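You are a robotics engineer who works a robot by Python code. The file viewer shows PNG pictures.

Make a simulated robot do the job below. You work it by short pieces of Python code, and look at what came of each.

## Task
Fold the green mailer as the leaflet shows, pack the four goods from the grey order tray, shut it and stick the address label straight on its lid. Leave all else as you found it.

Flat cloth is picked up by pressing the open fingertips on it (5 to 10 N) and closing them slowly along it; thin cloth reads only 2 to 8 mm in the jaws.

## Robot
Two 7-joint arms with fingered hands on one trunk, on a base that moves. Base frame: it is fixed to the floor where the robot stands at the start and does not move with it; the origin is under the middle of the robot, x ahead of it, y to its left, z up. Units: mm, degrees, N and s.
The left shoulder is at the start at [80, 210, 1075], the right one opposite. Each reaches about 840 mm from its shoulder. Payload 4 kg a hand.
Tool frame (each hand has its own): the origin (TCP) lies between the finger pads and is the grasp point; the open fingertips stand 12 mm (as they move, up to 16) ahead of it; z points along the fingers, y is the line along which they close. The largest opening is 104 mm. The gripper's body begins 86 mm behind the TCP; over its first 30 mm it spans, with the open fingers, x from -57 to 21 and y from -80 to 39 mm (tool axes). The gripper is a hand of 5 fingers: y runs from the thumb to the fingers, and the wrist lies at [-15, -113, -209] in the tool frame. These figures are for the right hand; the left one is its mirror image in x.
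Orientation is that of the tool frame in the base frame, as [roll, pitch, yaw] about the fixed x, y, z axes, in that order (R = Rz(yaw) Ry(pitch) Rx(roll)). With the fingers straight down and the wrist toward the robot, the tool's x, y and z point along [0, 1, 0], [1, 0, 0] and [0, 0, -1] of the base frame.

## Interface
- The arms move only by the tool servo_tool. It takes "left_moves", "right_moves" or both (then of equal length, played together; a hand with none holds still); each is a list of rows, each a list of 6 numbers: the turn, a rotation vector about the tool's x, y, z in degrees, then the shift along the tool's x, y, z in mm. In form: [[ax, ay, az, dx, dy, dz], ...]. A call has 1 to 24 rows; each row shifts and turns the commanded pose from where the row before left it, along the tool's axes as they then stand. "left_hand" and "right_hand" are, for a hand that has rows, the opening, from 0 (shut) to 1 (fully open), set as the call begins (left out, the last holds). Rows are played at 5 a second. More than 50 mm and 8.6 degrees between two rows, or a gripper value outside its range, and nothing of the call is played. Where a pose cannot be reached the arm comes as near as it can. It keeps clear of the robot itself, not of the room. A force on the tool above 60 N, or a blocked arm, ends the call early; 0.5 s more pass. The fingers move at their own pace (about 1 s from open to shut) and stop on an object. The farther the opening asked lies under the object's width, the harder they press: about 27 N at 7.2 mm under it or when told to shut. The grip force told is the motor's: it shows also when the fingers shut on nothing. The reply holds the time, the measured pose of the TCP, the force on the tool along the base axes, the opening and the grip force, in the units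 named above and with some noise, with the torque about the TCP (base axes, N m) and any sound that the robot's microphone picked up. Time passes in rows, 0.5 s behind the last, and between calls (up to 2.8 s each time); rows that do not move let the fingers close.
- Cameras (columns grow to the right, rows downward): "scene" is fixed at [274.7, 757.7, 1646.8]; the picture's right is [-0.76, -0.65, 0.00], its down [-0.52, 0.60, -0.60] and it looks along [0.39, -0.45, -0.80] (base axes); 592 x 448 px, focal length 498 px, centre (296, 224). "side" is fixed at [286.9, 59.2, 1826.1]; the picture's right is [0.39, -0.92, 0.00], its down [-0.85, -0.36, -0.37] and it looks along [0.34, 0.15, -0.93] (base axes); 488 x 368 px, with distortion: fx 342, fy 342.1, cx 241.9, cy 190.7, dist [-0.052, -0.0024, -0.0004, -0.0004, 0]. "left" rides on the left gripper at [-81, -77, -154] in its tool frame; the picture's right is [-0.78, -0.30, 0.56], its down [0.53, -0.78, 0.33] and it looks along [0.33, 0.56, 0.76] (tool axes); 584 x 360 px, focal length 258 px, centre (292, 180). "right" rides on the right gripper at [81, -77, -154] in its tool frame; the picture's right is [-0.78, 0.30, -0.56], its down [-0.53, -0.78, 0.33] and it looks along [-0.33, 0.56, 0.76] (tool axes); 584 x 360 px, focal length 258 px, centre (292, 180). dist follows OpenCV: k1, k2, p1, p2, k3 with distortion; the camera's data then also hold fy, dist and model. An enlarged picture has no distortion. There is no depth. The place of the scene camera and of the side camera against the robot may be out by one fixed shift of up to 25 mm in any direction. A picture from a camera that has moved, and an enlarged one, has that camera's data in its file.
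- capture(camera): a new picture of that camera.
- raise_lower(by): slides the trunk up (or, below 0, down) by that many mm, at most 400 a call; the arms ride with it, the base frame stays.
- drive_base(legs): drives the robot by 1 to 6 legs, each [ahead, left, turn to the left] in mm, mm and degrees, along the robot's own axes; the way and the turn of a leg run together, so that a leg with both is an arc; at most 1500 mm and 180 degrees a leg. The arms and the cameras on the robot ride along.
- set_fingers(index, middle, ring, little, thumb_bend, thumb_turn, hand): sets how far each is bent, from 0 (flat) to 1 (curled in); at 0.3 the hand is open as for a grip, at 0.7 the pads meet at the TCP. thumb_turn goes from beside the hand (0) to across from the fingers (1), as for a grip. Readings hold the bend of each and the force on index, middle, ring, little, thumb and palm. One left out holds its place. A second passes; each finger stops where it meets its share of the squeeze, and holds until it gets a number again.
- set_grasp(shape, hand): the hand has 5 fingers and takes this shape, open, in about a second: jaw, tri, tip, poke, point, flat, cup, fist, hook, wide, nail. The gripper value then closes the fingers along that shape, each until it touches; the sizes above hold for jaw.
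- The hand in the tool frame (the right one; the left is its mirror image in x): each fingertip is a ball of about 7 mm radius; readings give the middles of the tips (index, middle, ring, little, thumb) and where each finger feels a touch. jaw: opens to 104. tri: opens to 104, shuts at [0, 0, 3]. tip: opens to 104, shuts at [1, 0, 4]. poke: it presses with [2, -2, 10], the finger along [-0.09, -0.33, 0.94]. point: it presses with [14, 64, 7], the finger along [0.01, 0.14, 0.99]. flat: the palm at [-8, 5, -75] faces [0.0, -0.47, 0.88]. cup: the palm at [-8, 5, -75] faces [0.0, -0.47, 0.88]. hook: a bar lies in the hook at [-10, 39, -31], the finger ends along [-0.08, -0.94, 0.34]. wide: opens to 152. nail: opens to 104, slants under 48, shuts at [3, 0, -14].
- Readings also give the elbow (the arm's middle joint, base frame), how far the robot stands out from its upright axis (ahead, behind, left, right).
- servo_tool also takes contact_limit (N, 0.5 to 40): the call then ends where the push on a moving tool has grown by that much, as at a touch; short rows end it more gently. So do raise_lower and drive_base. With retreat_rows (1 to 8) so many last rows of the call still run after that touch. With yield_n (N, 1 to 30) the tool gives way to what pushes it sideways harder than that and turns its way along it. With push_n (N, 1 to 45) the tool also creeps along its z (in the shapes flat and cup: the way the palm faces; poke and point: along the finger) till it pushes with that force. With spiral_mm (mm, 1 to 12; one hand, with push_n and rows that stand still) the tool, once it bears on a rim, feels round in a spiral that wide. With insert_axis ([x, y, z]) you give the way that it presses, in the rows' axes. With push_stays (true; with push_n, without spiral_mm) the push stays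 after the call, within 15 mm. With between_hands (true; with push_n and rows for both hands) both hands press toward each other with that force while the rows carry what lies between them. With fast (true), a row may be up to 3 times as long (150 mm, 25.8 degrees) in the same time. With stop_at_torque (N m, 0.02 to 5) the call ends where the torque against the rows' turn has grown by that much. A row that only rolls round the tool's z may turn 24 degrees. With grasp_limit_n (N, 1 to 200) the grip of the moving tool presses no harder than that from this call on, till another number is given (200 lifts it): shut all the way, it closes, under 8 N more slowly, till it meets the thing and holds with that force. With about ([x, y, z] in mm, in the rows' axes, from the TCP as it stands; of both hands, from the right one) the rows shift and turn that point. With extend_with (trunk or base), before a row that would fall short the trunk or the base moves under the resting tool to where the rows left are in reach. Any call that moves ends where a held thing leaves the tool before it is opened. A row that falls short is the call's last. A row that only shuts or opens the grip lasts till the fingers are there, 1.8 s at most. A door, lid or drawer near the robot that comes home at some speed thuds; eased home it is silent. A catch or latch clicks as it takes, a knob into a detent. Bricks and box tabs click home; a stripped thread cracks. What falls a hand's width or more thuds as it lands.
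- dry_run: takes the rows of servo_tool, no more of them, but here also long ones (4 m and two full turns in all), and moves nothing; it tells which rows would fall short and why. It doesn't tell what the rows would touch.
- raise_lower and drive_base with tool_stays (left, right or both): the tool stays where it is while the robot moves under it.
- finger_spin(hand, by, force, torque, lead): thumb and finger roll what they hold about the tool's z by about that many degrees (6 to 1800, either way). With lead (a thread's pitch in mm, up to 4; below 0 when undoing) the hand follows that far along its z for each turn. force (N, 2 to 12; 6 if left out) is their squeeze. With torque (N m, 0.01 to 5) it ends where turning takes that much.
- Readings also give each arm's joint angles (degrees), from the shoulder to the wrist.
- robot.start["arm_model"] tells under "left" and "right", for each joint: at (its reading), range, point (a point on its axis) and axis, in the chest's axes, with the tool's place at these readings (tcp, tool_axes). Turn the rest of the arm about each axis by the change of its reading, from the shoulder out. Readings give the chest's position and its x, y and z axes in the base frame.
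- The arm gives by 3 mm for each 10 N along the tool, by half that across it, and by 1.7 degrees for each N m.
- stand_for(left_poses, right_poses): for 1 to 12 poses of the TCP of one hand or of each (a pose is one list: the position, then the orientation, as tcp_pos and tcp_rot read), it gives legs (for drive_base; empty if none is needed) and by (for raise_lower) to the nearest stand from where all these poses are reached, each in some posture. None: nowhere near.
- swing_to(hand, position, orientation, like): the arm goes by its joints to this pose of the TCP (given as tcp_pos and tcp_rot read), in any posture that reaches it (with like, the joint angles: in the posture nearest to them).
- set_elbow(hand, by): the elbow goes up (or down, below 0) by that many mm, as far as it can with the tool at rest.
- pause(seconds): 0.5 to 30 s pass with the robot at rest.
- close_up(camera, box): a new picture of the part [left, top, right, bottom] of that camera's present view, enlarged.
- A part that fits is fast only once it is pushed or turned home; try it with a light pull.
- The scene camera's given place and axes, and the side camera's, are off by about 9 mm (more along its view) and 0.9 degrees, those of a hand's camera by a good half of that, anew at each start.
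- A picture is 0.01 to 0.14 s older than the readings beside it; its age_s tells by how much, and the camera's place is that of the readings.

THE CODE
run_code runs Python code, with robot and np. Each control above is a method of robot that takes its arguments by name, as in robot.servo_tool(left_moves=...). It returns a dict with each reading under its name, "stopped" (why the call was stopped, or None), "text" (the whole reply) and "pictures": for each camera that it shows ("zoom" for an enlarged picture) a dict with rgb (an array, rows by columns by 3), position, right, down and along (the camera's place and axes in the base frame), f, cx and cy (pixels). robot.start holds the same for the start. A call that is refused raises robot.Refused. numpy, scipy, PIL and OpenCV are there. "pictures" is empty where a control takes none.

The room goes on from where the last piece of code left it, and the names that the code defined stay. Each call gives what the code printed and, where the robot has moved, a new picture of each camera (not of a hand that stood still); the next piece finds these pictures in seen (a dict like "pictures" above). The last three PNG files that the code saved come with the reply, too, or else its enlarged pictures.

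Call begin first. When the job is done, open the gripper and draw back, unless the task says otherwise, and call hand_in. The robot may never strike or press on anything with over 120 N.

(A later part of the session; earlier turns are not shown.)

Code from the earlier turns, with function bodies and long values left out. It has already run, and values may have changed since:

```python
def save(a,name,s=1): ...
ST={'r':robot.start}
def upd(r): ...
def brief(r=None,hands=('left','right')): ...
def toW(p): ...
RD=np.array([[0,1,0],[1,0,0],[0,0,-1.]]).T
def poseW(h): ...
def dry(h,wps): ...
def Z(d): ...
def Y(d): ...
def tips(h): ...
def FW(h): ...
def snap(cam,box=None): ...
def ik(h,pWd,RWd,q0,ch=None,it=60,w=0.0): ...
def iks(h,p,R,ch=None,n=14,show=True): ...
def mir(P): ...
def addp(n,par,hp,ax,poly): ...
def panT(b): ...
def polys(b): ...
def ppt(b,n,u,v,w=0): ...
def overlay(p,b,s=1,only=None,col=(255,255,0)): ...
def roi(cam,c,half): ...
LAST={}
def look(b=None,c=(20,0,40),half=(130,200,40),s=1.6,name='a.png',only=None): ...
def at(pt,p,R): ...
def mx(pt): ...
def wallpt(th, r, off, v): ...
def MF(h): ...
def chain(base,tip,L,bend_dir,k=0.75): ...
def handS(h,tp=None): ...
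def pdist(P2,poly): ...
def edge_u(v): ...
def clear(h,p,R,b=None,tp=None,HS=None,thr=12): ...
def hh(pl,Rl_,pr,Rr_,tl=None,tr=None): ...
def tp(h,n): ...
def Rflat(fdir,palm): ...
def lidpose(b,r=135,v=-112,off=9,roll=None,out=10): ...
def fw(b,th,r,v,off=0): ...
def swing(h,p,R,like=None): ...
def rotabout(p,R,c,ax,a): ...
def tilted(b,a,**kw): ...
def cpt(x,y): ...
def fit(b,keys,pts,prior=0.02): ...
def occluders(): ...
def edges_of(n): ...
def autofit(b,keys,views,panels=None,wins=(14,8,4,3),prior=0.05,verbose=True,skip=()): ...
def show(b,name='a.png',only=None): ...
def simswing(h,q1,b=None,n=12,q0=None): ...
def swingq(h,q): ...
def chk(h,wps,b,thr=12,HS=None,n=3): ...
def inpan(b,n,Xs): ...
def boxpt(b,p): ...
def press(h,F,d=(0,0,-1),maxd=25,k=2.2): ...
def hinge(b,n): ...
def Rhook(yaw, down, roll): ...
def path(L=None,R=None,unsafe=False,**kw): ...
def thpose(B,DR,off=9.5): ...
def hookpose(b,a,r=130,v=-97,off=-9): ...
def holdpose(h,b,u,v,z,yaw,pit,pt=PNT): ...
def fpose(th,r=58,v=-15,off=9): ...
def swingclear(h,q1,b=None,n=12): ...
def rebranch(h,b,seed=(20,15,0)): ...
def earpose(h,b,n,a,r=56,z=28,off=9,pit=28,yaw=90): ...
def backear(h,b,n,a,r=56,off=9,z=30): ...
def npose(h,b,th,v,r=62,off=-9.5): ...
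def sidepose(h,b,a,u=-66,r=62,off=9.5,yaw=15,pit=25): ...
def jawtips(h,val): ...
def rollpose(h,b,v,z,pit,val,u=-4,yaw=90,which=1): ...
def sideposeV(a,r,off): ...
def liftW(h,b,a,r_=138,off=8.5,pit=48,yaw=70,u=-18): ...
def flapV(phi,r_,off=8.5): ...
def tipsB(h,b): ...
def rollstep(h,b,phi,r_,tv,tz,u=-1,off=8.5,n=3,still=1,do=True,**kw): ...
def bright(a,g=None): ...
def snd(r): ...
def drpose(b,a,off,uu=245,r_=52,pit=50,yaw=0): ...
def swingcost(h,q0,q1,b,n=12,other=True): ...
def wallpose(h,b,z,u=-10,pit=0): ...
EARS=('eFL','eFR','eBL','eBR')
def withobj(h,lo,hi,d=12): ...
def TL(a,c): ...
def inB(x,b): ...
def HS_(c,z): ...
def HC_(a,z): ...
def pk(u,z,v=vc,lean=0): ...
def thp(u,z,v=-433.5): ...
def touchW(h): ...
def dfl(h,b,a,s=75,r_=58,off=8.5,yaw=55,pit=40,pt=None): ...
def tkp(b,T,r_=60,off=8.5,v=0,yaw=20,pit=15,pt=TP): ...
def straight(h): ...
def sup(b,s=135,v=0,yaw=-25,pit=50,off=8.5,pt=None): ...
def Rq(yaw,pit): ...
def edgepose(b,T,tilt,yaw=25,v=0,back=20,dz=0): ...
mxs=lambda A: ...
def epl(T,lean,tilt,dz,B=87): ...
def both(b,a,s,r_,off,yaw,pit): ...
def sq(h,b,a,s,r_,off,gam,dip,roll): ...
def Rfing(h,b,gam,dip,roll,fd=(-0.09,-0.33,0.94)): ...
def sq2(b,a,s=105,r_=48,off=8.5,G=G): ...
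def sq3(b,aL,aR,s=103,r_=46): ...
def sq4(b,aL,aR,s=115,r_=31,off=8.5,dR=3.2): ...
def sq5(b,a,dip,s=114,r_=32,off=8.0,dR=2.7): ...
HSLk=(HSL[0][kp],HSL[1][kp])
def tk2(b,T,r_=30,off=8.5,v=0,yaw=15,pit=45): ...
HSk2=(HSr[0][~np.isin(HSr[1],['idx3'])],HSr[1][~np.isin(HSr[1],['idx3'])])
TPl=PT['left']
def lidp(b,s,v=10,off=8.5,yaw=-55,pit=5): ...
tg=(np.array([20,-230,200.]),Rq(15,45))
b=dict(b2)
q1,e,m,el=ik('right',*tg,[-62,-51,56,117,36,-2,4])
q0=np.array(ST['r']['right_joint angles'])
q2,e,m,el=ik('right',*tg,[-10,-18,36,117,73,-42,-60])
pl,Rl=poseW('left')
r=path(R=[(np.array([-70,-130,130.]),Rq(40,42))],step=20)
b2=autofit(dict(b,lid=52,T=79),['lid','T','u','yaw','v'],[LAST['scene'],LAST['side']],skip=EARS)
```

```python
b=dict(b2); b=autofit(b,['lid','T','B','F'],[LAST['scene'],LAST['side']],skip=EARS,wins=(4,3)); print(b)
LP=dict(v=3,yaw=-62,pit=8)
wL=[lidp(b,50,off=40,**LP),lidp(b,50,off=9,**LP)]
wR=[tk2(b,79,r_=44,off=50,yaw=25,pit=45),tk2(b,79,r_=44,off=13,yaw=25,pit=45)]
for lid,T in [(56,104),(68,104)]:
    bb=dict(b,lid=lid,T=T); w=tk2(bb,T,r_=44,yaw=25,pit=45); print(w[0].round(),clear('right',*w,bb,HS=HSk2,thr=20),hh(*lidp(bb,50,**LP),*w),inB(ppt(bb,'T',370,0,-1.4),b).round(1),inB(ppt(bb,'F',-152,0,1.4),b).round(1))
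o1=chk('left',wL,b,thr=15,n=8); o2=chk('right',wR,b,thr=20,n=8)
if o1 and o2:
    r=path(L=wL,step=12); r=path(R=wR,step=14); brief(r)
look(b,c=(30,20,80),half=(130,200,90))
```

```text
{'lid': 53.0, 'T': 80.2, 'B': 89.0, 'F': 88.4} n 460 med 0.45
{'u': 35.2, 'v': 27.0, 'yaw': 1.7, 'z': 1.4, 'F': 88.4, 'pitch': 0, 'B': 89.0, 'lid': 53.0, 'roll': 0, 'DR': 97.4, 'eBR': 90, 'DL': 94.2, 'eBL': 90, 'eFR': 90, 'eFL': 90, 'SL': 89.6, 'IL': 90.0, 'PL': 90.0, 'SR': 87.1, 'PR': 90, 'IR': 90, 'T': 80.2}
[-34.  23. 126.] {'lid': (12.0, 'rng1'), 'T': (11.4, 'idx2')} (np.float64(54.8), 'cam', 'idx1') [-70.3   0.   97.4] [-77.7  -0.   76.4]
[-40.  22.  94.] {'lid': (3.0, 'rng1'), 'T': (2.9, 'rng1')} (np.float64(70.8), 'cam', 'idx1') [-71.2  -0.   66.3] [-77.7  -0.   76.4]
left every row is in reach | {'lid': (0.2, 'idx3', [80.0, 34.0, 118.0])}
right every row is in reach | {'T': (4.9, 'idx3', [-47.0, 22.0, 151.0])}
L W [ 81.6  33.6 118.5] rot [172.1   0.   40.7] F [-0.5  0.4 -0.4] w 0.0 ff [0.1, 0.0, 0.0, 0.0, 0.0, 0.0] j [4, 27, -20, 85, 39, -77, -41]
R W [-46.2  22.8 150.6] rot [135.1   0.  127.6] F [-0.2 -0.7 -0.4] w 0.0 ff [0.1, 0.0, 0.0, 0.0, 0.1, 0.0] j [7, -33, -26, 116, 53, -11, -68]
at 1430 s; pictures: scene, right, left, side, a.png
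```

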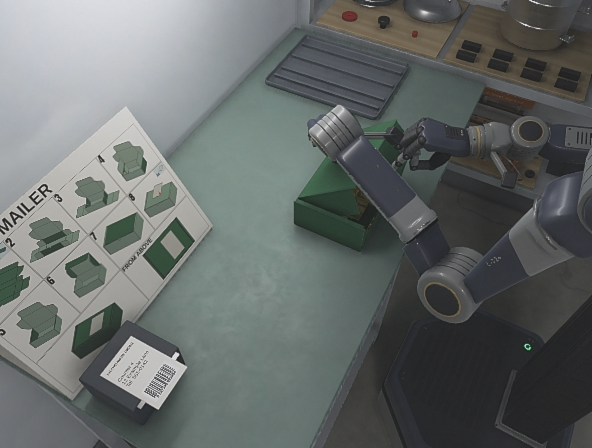

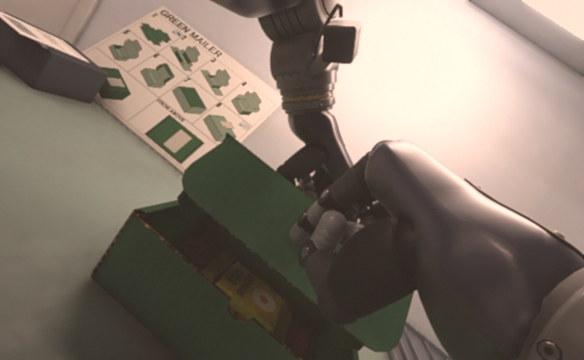

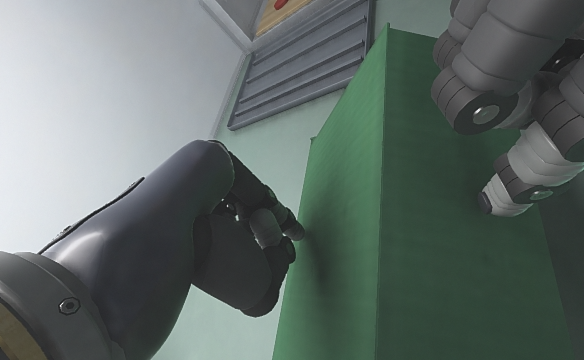

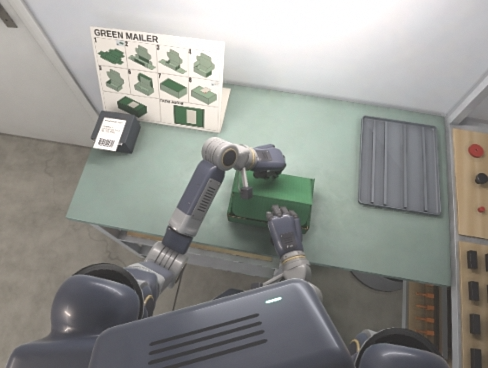

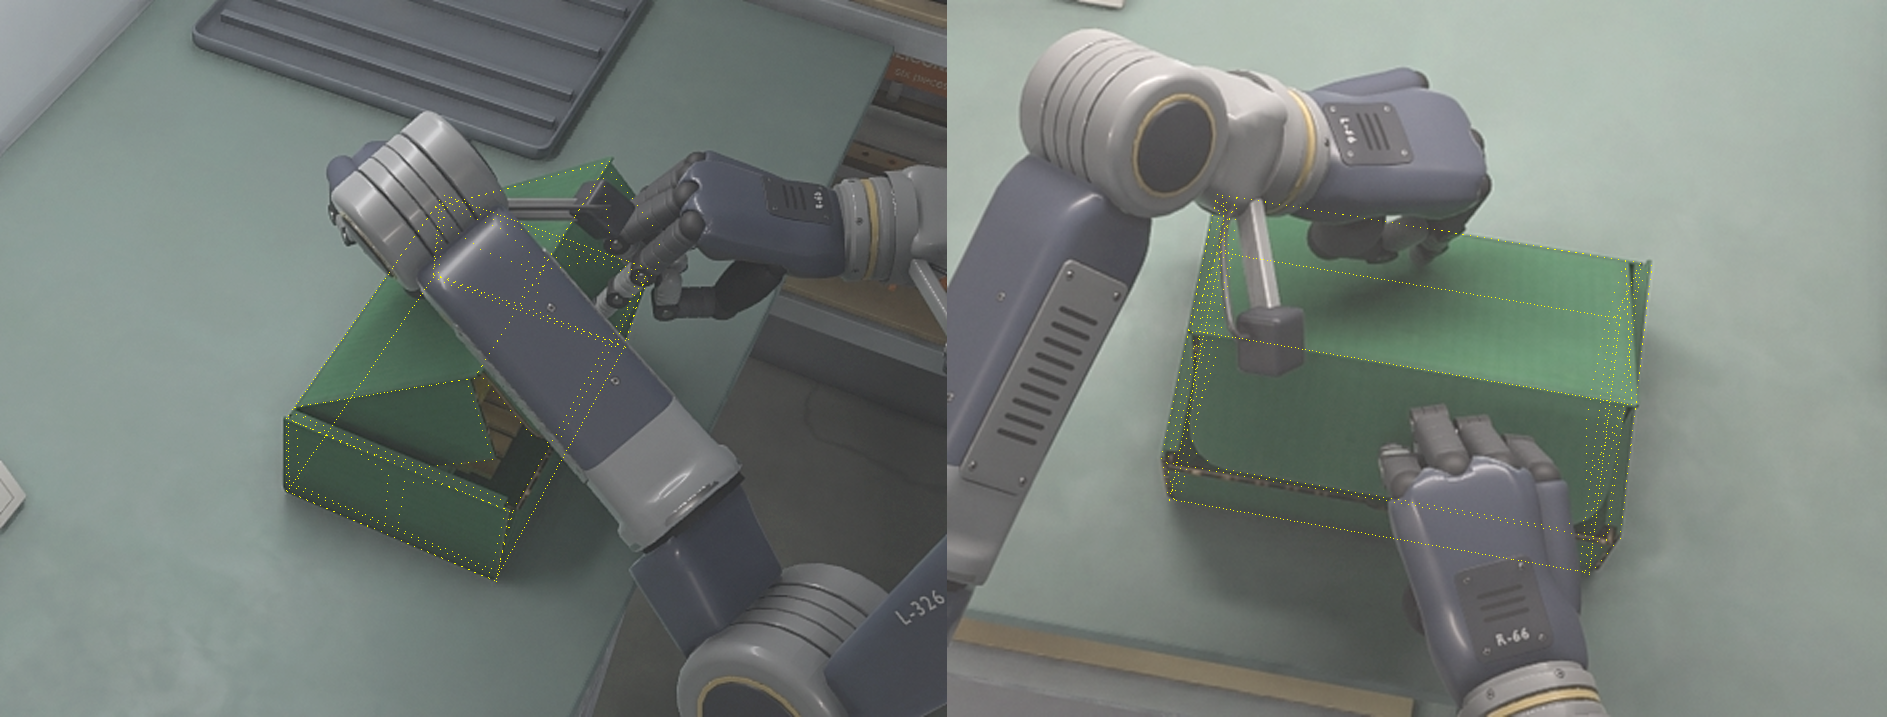

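```python
for lid,T,pit in [(59,104,52),(68,104,57)]:
    bb=dict(b,lid=lid,T=T); w=tk2(bb,T,r_=44,yaw=25,pit=pit); print(w[0].round(),clear('right',*w,bb,HS=HSk2,thr=20))
bb=dict(b,lid=58)
r=path(L=[lidp(bb,50,off=7.5,**LP)],step=2); print(FW('left'),r['left_finger forces'])
Ws=[tk2(bb,T,r_=44,off=o,yaw=25,pit=p_) for T,o,p_ in [(80,10,46),(88,8,48),(96,7,50),(104,6.5,52)]]
r=path(R=Ws,step=4,ast=3); brief(r)
look(b,c=(30,20,80),half=(130,200,90))
pr_=snap('right',(60,100,420,360))
b2=autofit(dict(bb,T=102),['lid','T','u','yaw','v'],[LAST['scene'],LAST['side']],skip=EARS); show(b2)
save(bright(overlay(pr_,b2,2),1.7),'b.png')
print(inB(ppt(b2,'T',370,0,-1.4),b2).round(1),inB(ppt(b2,'F',-152,0,1.4),b2).round(1),inpan(b2,'T',tips('right')[0]))
```

```text
[-36.  23. 118.] {'lid': (14.2, 'rng1'), 'T': (12.0, 'idx2')}
[-40.  22.  94.] {'lid': (10.9, 'rng1'), 'T': (10.3, 'rng1')}
[ 0.9 -0.1  1.3] [1.2, 0.1, 0.1, 0.0, 0.1, 0.0]
L W [ 75.7  34.3 114.2] rot [172.   -0.1  40.2] F [ 0.9 -0.4  0.9] w 0.0 ff [1.2, 0.1, 0.0, 0.1, 0.1, 0.0] j [4, 26, -20, 86, 39, -76, -42]
R W [-33.8  20.9 118.5] rot [128.2   0.  127.5] F [-2.1 -1.3  0.7] w 0.0 ff [2.4, 0.0, 0.1, 0.1, 0.0, 0.0] j [-44, -26, 4, 104, 54, 17, -51]
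{'lid': 60.5, 'T': 98.8, 'u': 42.2, 'yaw': 2.5, 'v': 27.1} n 361 med 0.45
[-77.4   0.   88. ] [-77.7   0.   76.4] [342.2  -0.1  -9.7]
at 1434 s; pictures: scene, right, left, side, a.png, b.png
```

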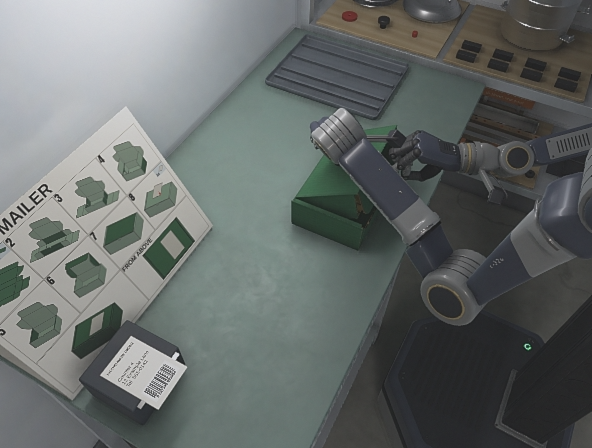

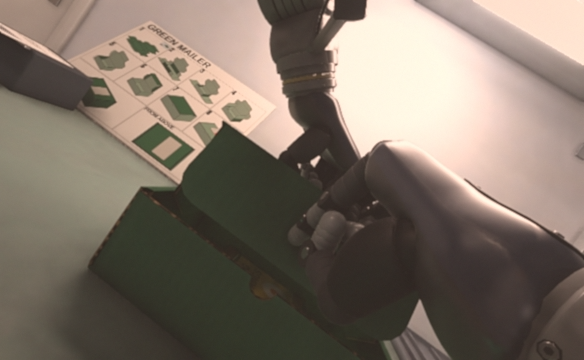

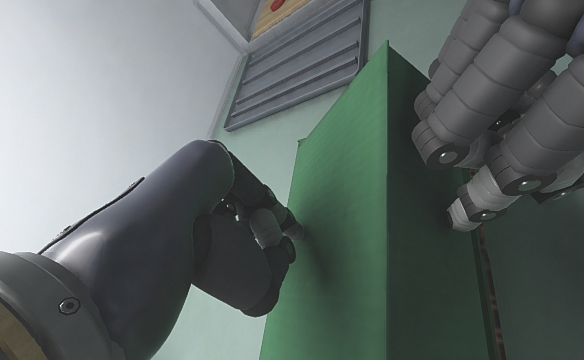

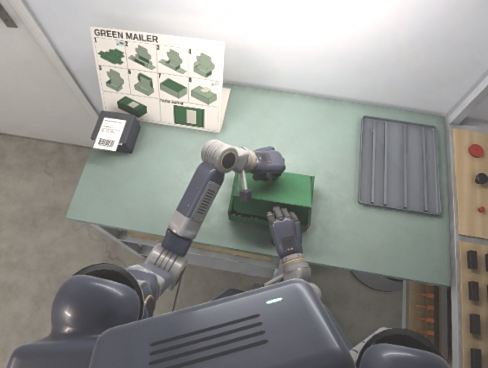

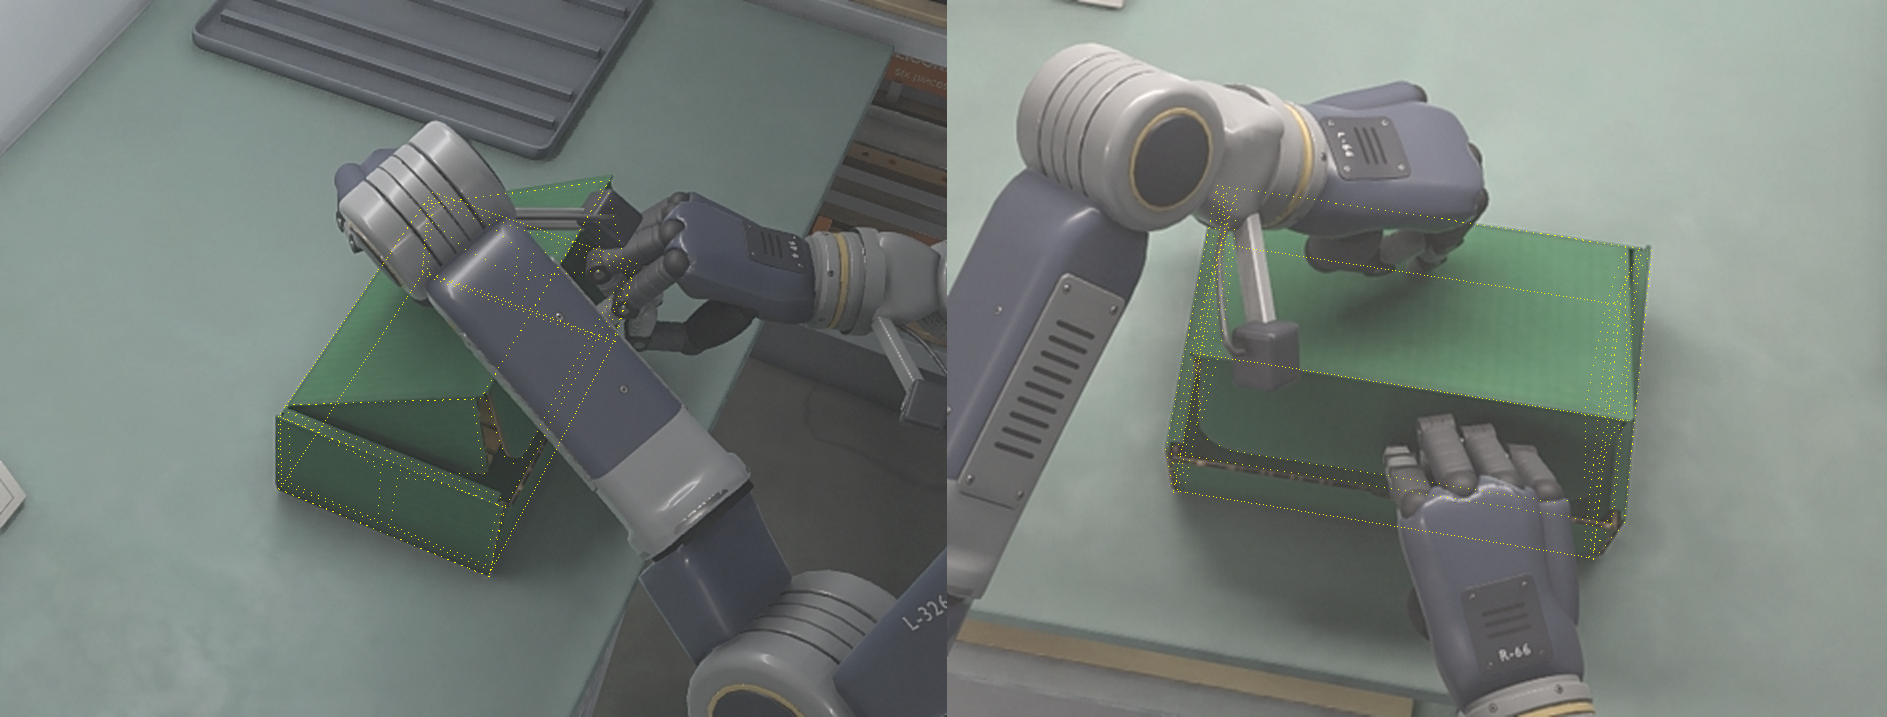

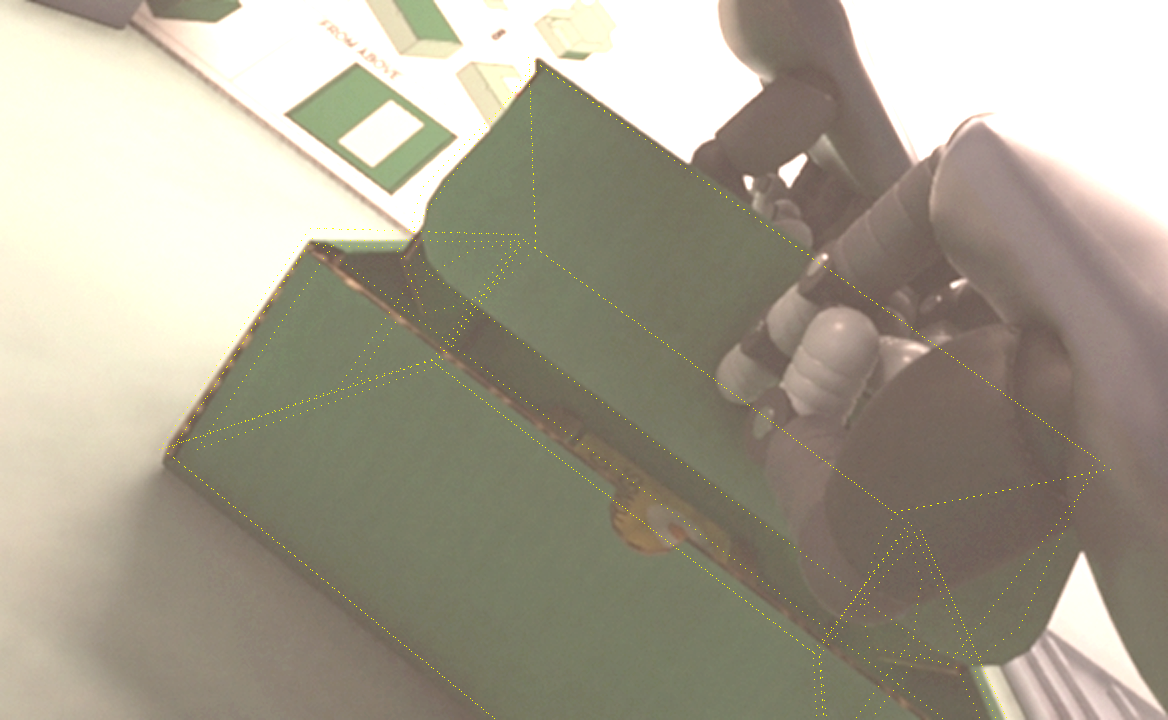

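```python
b=dict(b2)
pr,Rr=poseW('right'); pl,Rl=poseW('left')
r=path(R=[(pr+[-22,0,14],Rr),(pr+[-65,-5,35],Rq(27,46))],step=6)
def blk(b,off=8.5,z=58,v=0,yaw=-85,pit=8): return at(mx(TPl),boxpt(b,(77.5+1.4+off,v,z)),Z(b['yaw']+yaw)@Y(-pit)@RD)
bb=dict(b,lid=55,T=82)
wL=[(pl+[15,0,20],Rl),blk(bb,30,105),blk(bb,18,60)]
print(clear('left',*blk(bb),bb,HS=HSLk,thr=25))
if chk('left',wL,bb,thr=15,n=8): r=path(L=wL,step=12); brief(r)
print(dry('left',[blk(bb,-15)])[:100])
look(b,c=(30,20,80),half=(130,200,90))
b2=autofit(bb,['lid','T','u','yaw','v'],[LAST['scene'],LAST['side']],skip=EARS); show(b2)
```

```text
{'B': (-3.0, 'th2'), 'lid': (-3.0, 'th2')}
left every row is in reach | {'lid': (-4.4, 'idx3', [77.0, 34.0, 117.0]), 'B': (5.4, 'th2', [141.0, 33.0, 63.0])}
L W [141.4  32.2  62.5] rot [172.   -0.3  18.3] F [ 0.  -0.3  0.1] w 0.0 ff [0.1, 0.1, 0.0, 0.0, 0.1, 0.1] j [1, 45, -18, 46, 56, -76, -76]
R W [-99.1  18.2 154.7] rot [133.6   0.1 127.7] F [ 0.3 -0.1 -0.4] w 0.0 ff [0.0, 0.0, 0.1, 0.0, 0.1, 0.0] j [-21, -40, -16, 120, 65, 8, -75]
every row is in reach
left fingertips at the last pose, as now bent (base frame): [[708.0, 143.0, 84
{'lid': 53.0, 'T': 79.8, 'u': 42.5, 'yaw': 2.8, 'v': 27.0} n 446 med 0.7
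at 1440 s; pictures: scene, right, left, side, a.png
```

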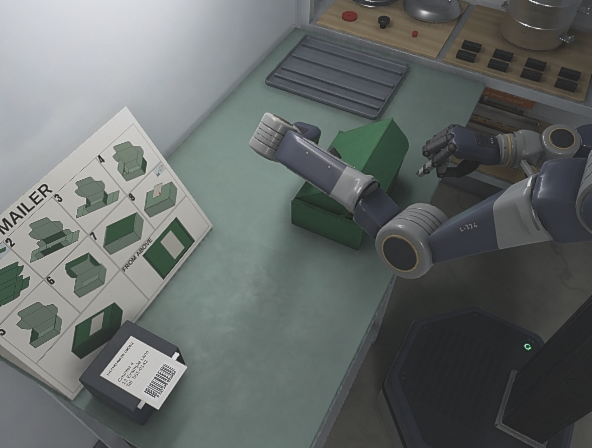

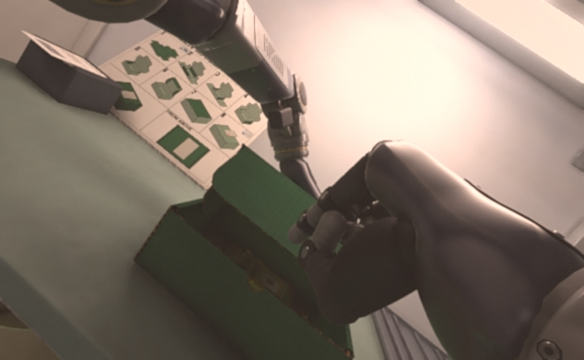

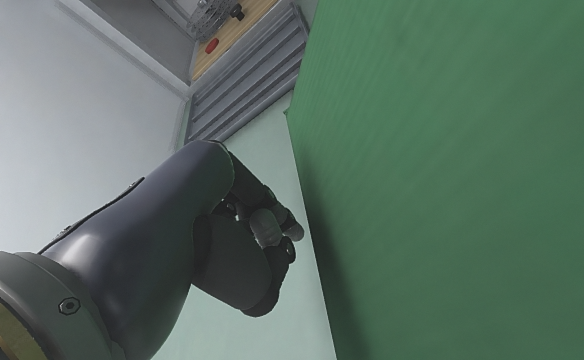

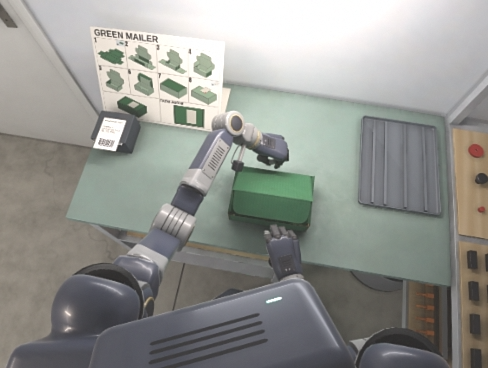

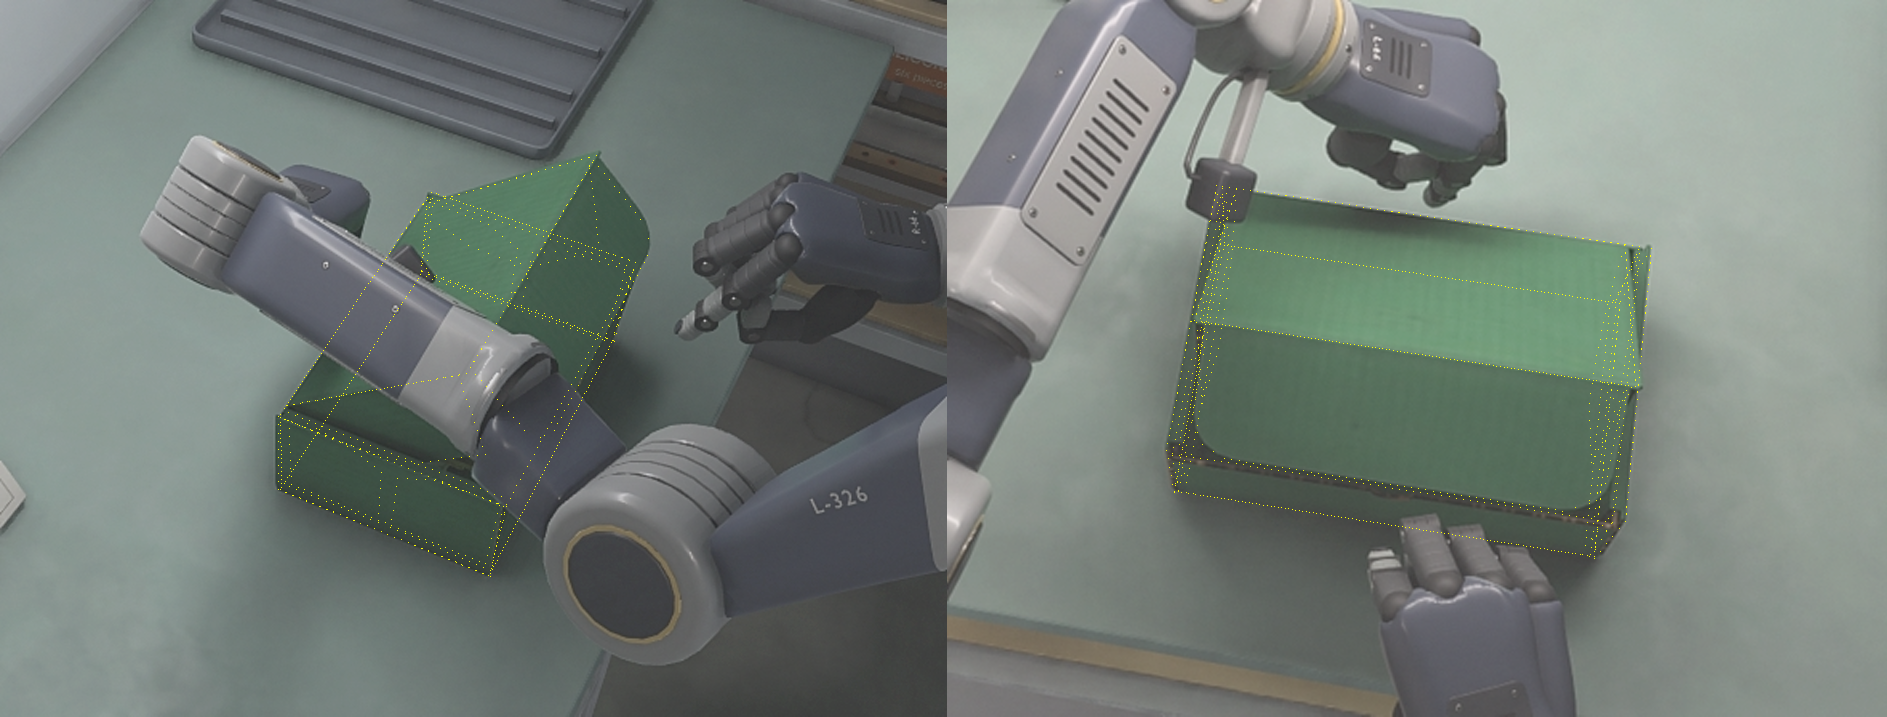

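```python
b=dict(b2)
def blk(b,off=8.5,z=60,v=0,yaw=-85,pit=5,tl=14): return at(mx(TPl),boxpt(b,(77.5+1.4+off,v,z)),Z(b['yaw'])@Y(tl)@Z(yaw)@Y(-pit)@RD)
print(clear('left',*blk(b),b,HS=HSLk,thr=25))
wL=[blk(b,14),blk(dict(b,u=b['u']-22))]
print(dry('left',wL)[:200])
pr,Rr=poseW('right')
r=path(R=[(pr+[-15,0,0],Rr)],step=8)
r=path(L=wL[:1],step=6,ast=4); r=path(L=wL[1:],step=3); brief(r)
look(b,c=(20,20,80),half=(130,200,90))
b2=autofit(dict(b,u=b['u']-22),['lid','T','u','yaw','v'],[LAST['scene'],LAST['side']],skip=EARS); show(b2)
print(inB(tips('left')[0],b2))
```

```text
{'B': (2.3, 'idx2'), 'lid': (2.3, 'idx2')}
every row is in reach
left fingertips at the last pose, as now bent (base frame): [[710.0, 145.0, 842.0], [729.0, 159.0, 887.0], [744.0, 168.0, 891.0], [757.0, 175.0, 895.0], [714.0, 153.0, 885.0]]
L W [109.2  32.9  61.4] rot [176.3  14.   18.8] F [ 0.5 -0.2  1. ] w 0.0 ff [1.2, 0.0, 0.0, 0.0, 0.0, 0.1] j [-1, 50, -18, 38, 56, -84, -68]
R W [-115.2   17.5  154.6] rot [133.6   0.1 127.7] F [ 0.6 -0.5  0.2] w 0.0 ff [0.1, 0.1, 0.0, 0.0, 0.0, 0.0] j [-25, -42, -16, 121, 63, 13, -72]
{'lid': 51.4, 'T': 79.8, 'u': 23.9, 'yaw': 3.1, 'v': 26.0} n 480 med 0.7
[83.1  1.9 59. ]
at 1445 s; pictures: scene, right, left, side, a.png
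```

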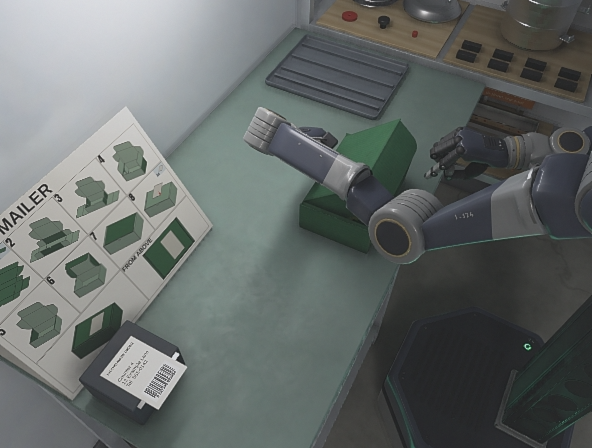

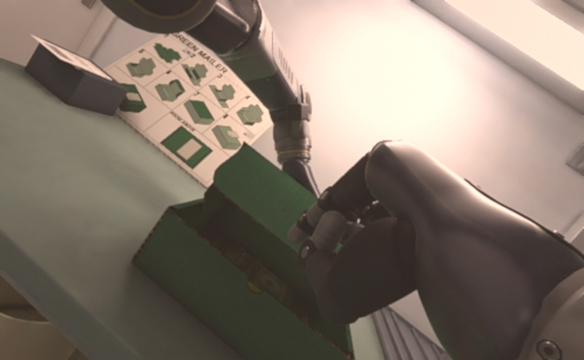

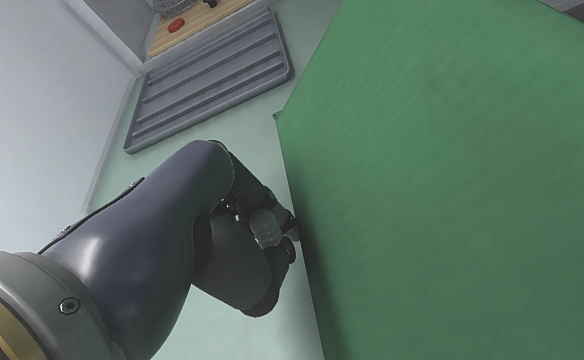

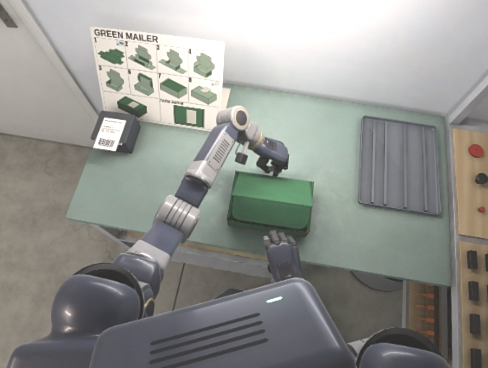

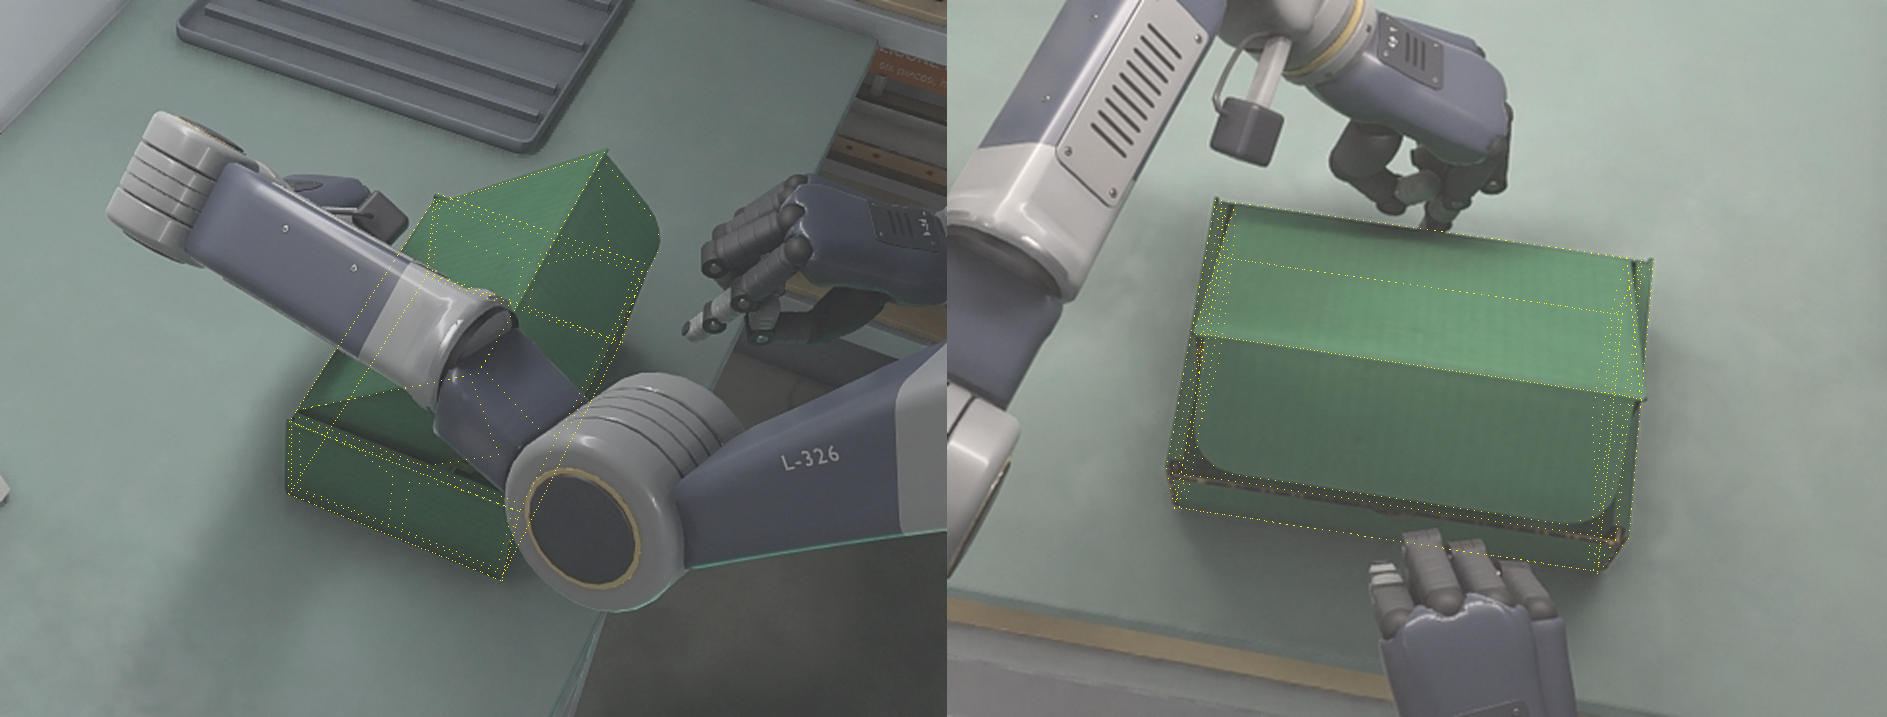

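```python
b=dict(b2)
def tk3(lid,T,off=8,pit=50,r_=38,du=1.5): return tk2(dict(b,lid=lid,u=b['u']+du),T,r_=r_,off=off,yaw=22,pit=pit)
Ws=[tk3(52,80,22,45),tk3(52,80,10,45),tk3(53,90,8,47),tk3(54,98,7.5,49),tk3(56,105,7.5,51),tk3(59,105,7.5,53)]
print(dry('right',Ws)[:120])
r=path(R=Ws[:1],step=10); r=path(R=Ws[1:],step=4,ast=3); brief(r)
look(b,c=(20,20,80),half=(130,200,90))
pr_=snap('right',(60,100,420,360))
b2=autofit(dict(b,lid=58,T=102),['lid','T','u','yaw','v'],[LAST['scene'],LAST['side']],skip=EARS); show(b2)
save(bright(overlay(pr_,b2,2),1.7),'b.png')
print(inB(ppt(b2,'T',370,0,-1.4),b2).round(1),inB(ppt(b2,'F',-152,0,1.4),b2).round(1),inpan(b2,'T',tips('right')[0]))
```

```text
every row is in reach
right fingertips at the last pose, as now bent (base frame): [[566.0, 109.0, 902.0], [538.0, 75.0,
L W [111.9  32.5  62. ] rot [176.2  14.   18.9] F [2.3 0.6 0.3] w 0.0 ff [2.6, 0.0, 0.1, 0.0, 0.1, 0.0] j [-1, 50, -18, 38, 57, -84, -68]
R W [-43.1  20.4 124.2] rot [126.9   0.3 125.7] F [-2.7 -1.8  1.4] w 0.0 ff [3.2, 0.0, 0.0, 0.0, 0.0, 0.0] j [-45, -28, 2, 105, 58, 23, -56]
{'lid': 59.8, 'T': 109.9, 'u': 24.6, 'yaw': 3.0, 'v': 26.4} n 434 med 0.39
[-64.4   0.   85.7] [-77.7  -0.   76.4] [333.3   1.7  -9.2]
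at 1450 s; pictures: scene, right, side, a.png, b.png
```

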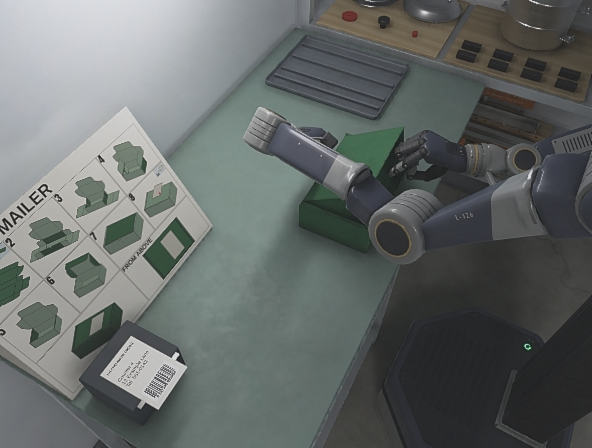

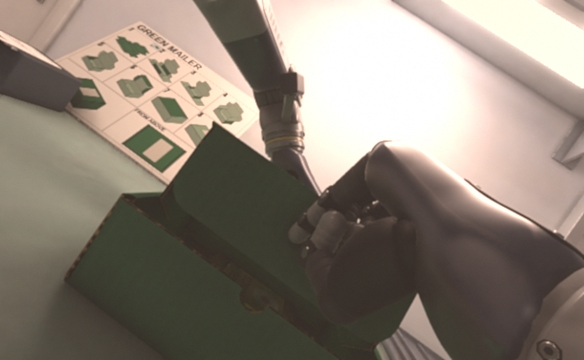

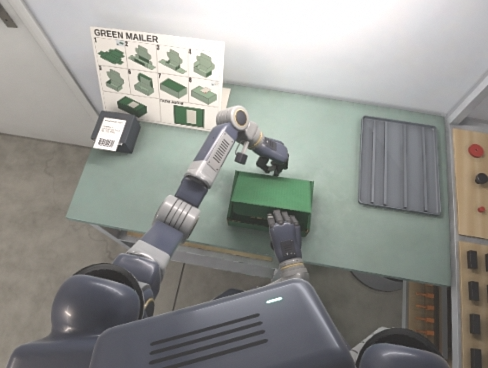

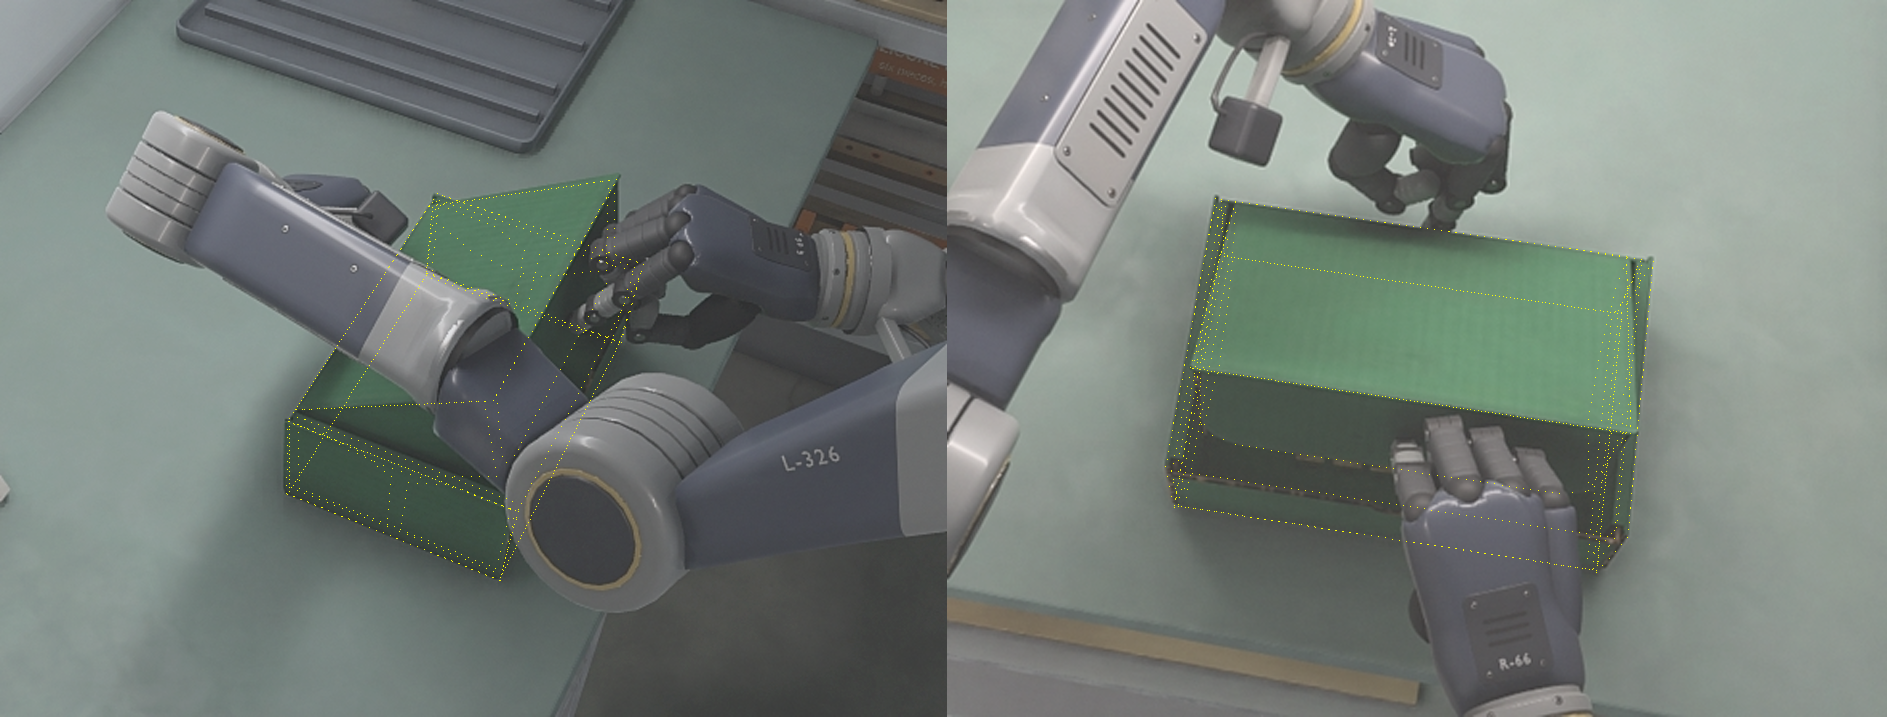

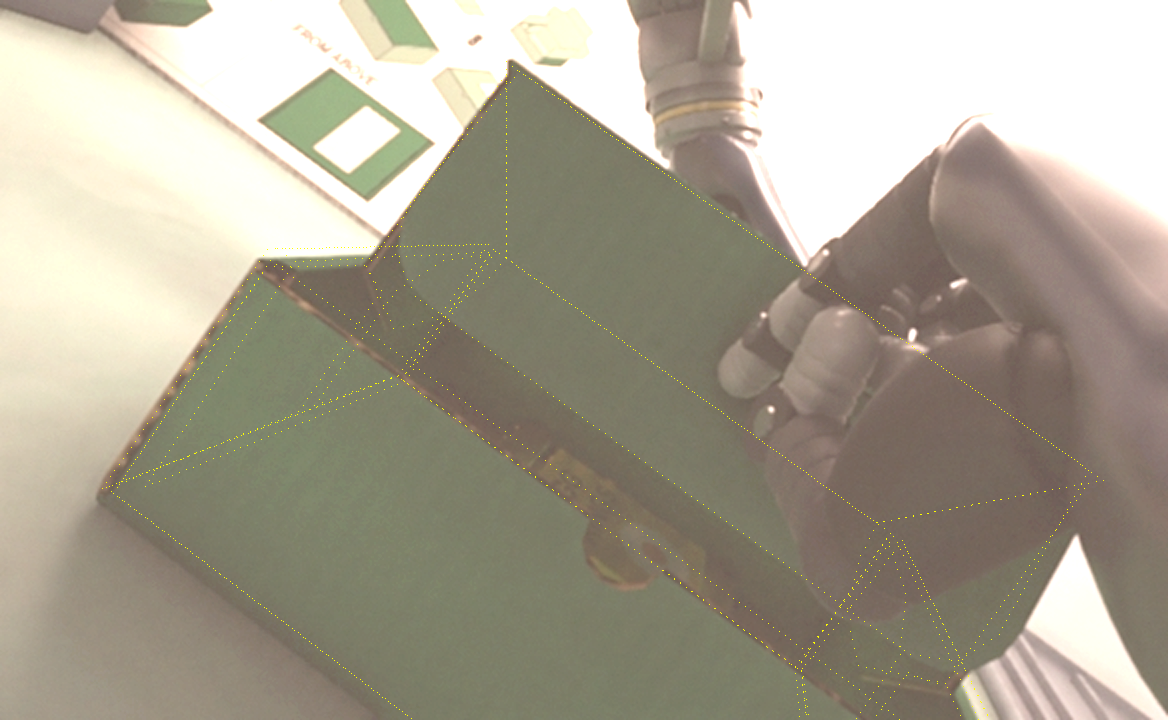

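```python
b=dict(b2)
def tk3(lid,T,off=9,pit=50,r_=33.5,du=0): return tk2(dict(b,lid=lid,u=b['u']+du),T,r_=r_,off=off,yaw=22,pit=pit)
Ws=[tk3(62,107,pit=54),tk3(66,105,pit=55),tk3(70,104,pit=56),tk3(73,103,pit=57)]
print(clear('right',*Ws[-1],dict(b,lid=73,T=103),HS=HSk2,thr=20))
r=path(R=Ws,step=4,ast=3); brief(r)
look(b,c=(20,20,70),half=(130,200,80))
pr_=snap('right',(60,100,420,360))
b2=autofit(dict(b,lid=71,T=102),['lid','T','u','yaw','v'],[LAST['scene'],LAST['side']],skip=EARS); show(b2)
save(bright(overlay(pr_,b2,2),1.7),'b.png')
print(inB(ppt(b2,'T',370,0,-1.4),b2).round(1),inB(ppt(b2,'F',-152,0,1.4),b2).round(1),inpan(b2,'T',tips('right')[0]))
```

```text
{'F': (18.5, 'idx2'), 'lid': (10.6, 'rng1'), 'T': (10.6, 'rng1')}
L W [112.   32.   61.8] rot [176.2  14.   18.9] F [ 3.2 -0.3  0.3] w 0.0 ff [2.7, 0.1, 0.0, 0.0, 0.0, 0.0] j [-1, 50, -18, 38, 57, -84, -68]
R W [-51.9  18.1  90.2] rot [123.2  -0.1 125.8] F [-2.2 -0.7  0.1] w 0.0 ff [2.0, 0.0, 0.0, 0.1, 0.1, 0.0] j [-54, -27, 4, 95, 48, 35, -42]
{'lid': 67.4, 'T': 94.8, 'u': 24.4, 'yaw': 3.0, 'v': 26.4} n 444 med 0.7
[-82.2   0.   70.8] [-77.7  -0.   76.4] [351.9  -1.1  -2.4]
at 1452 s; pictures: scene, right, side, a.png, b.png
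```

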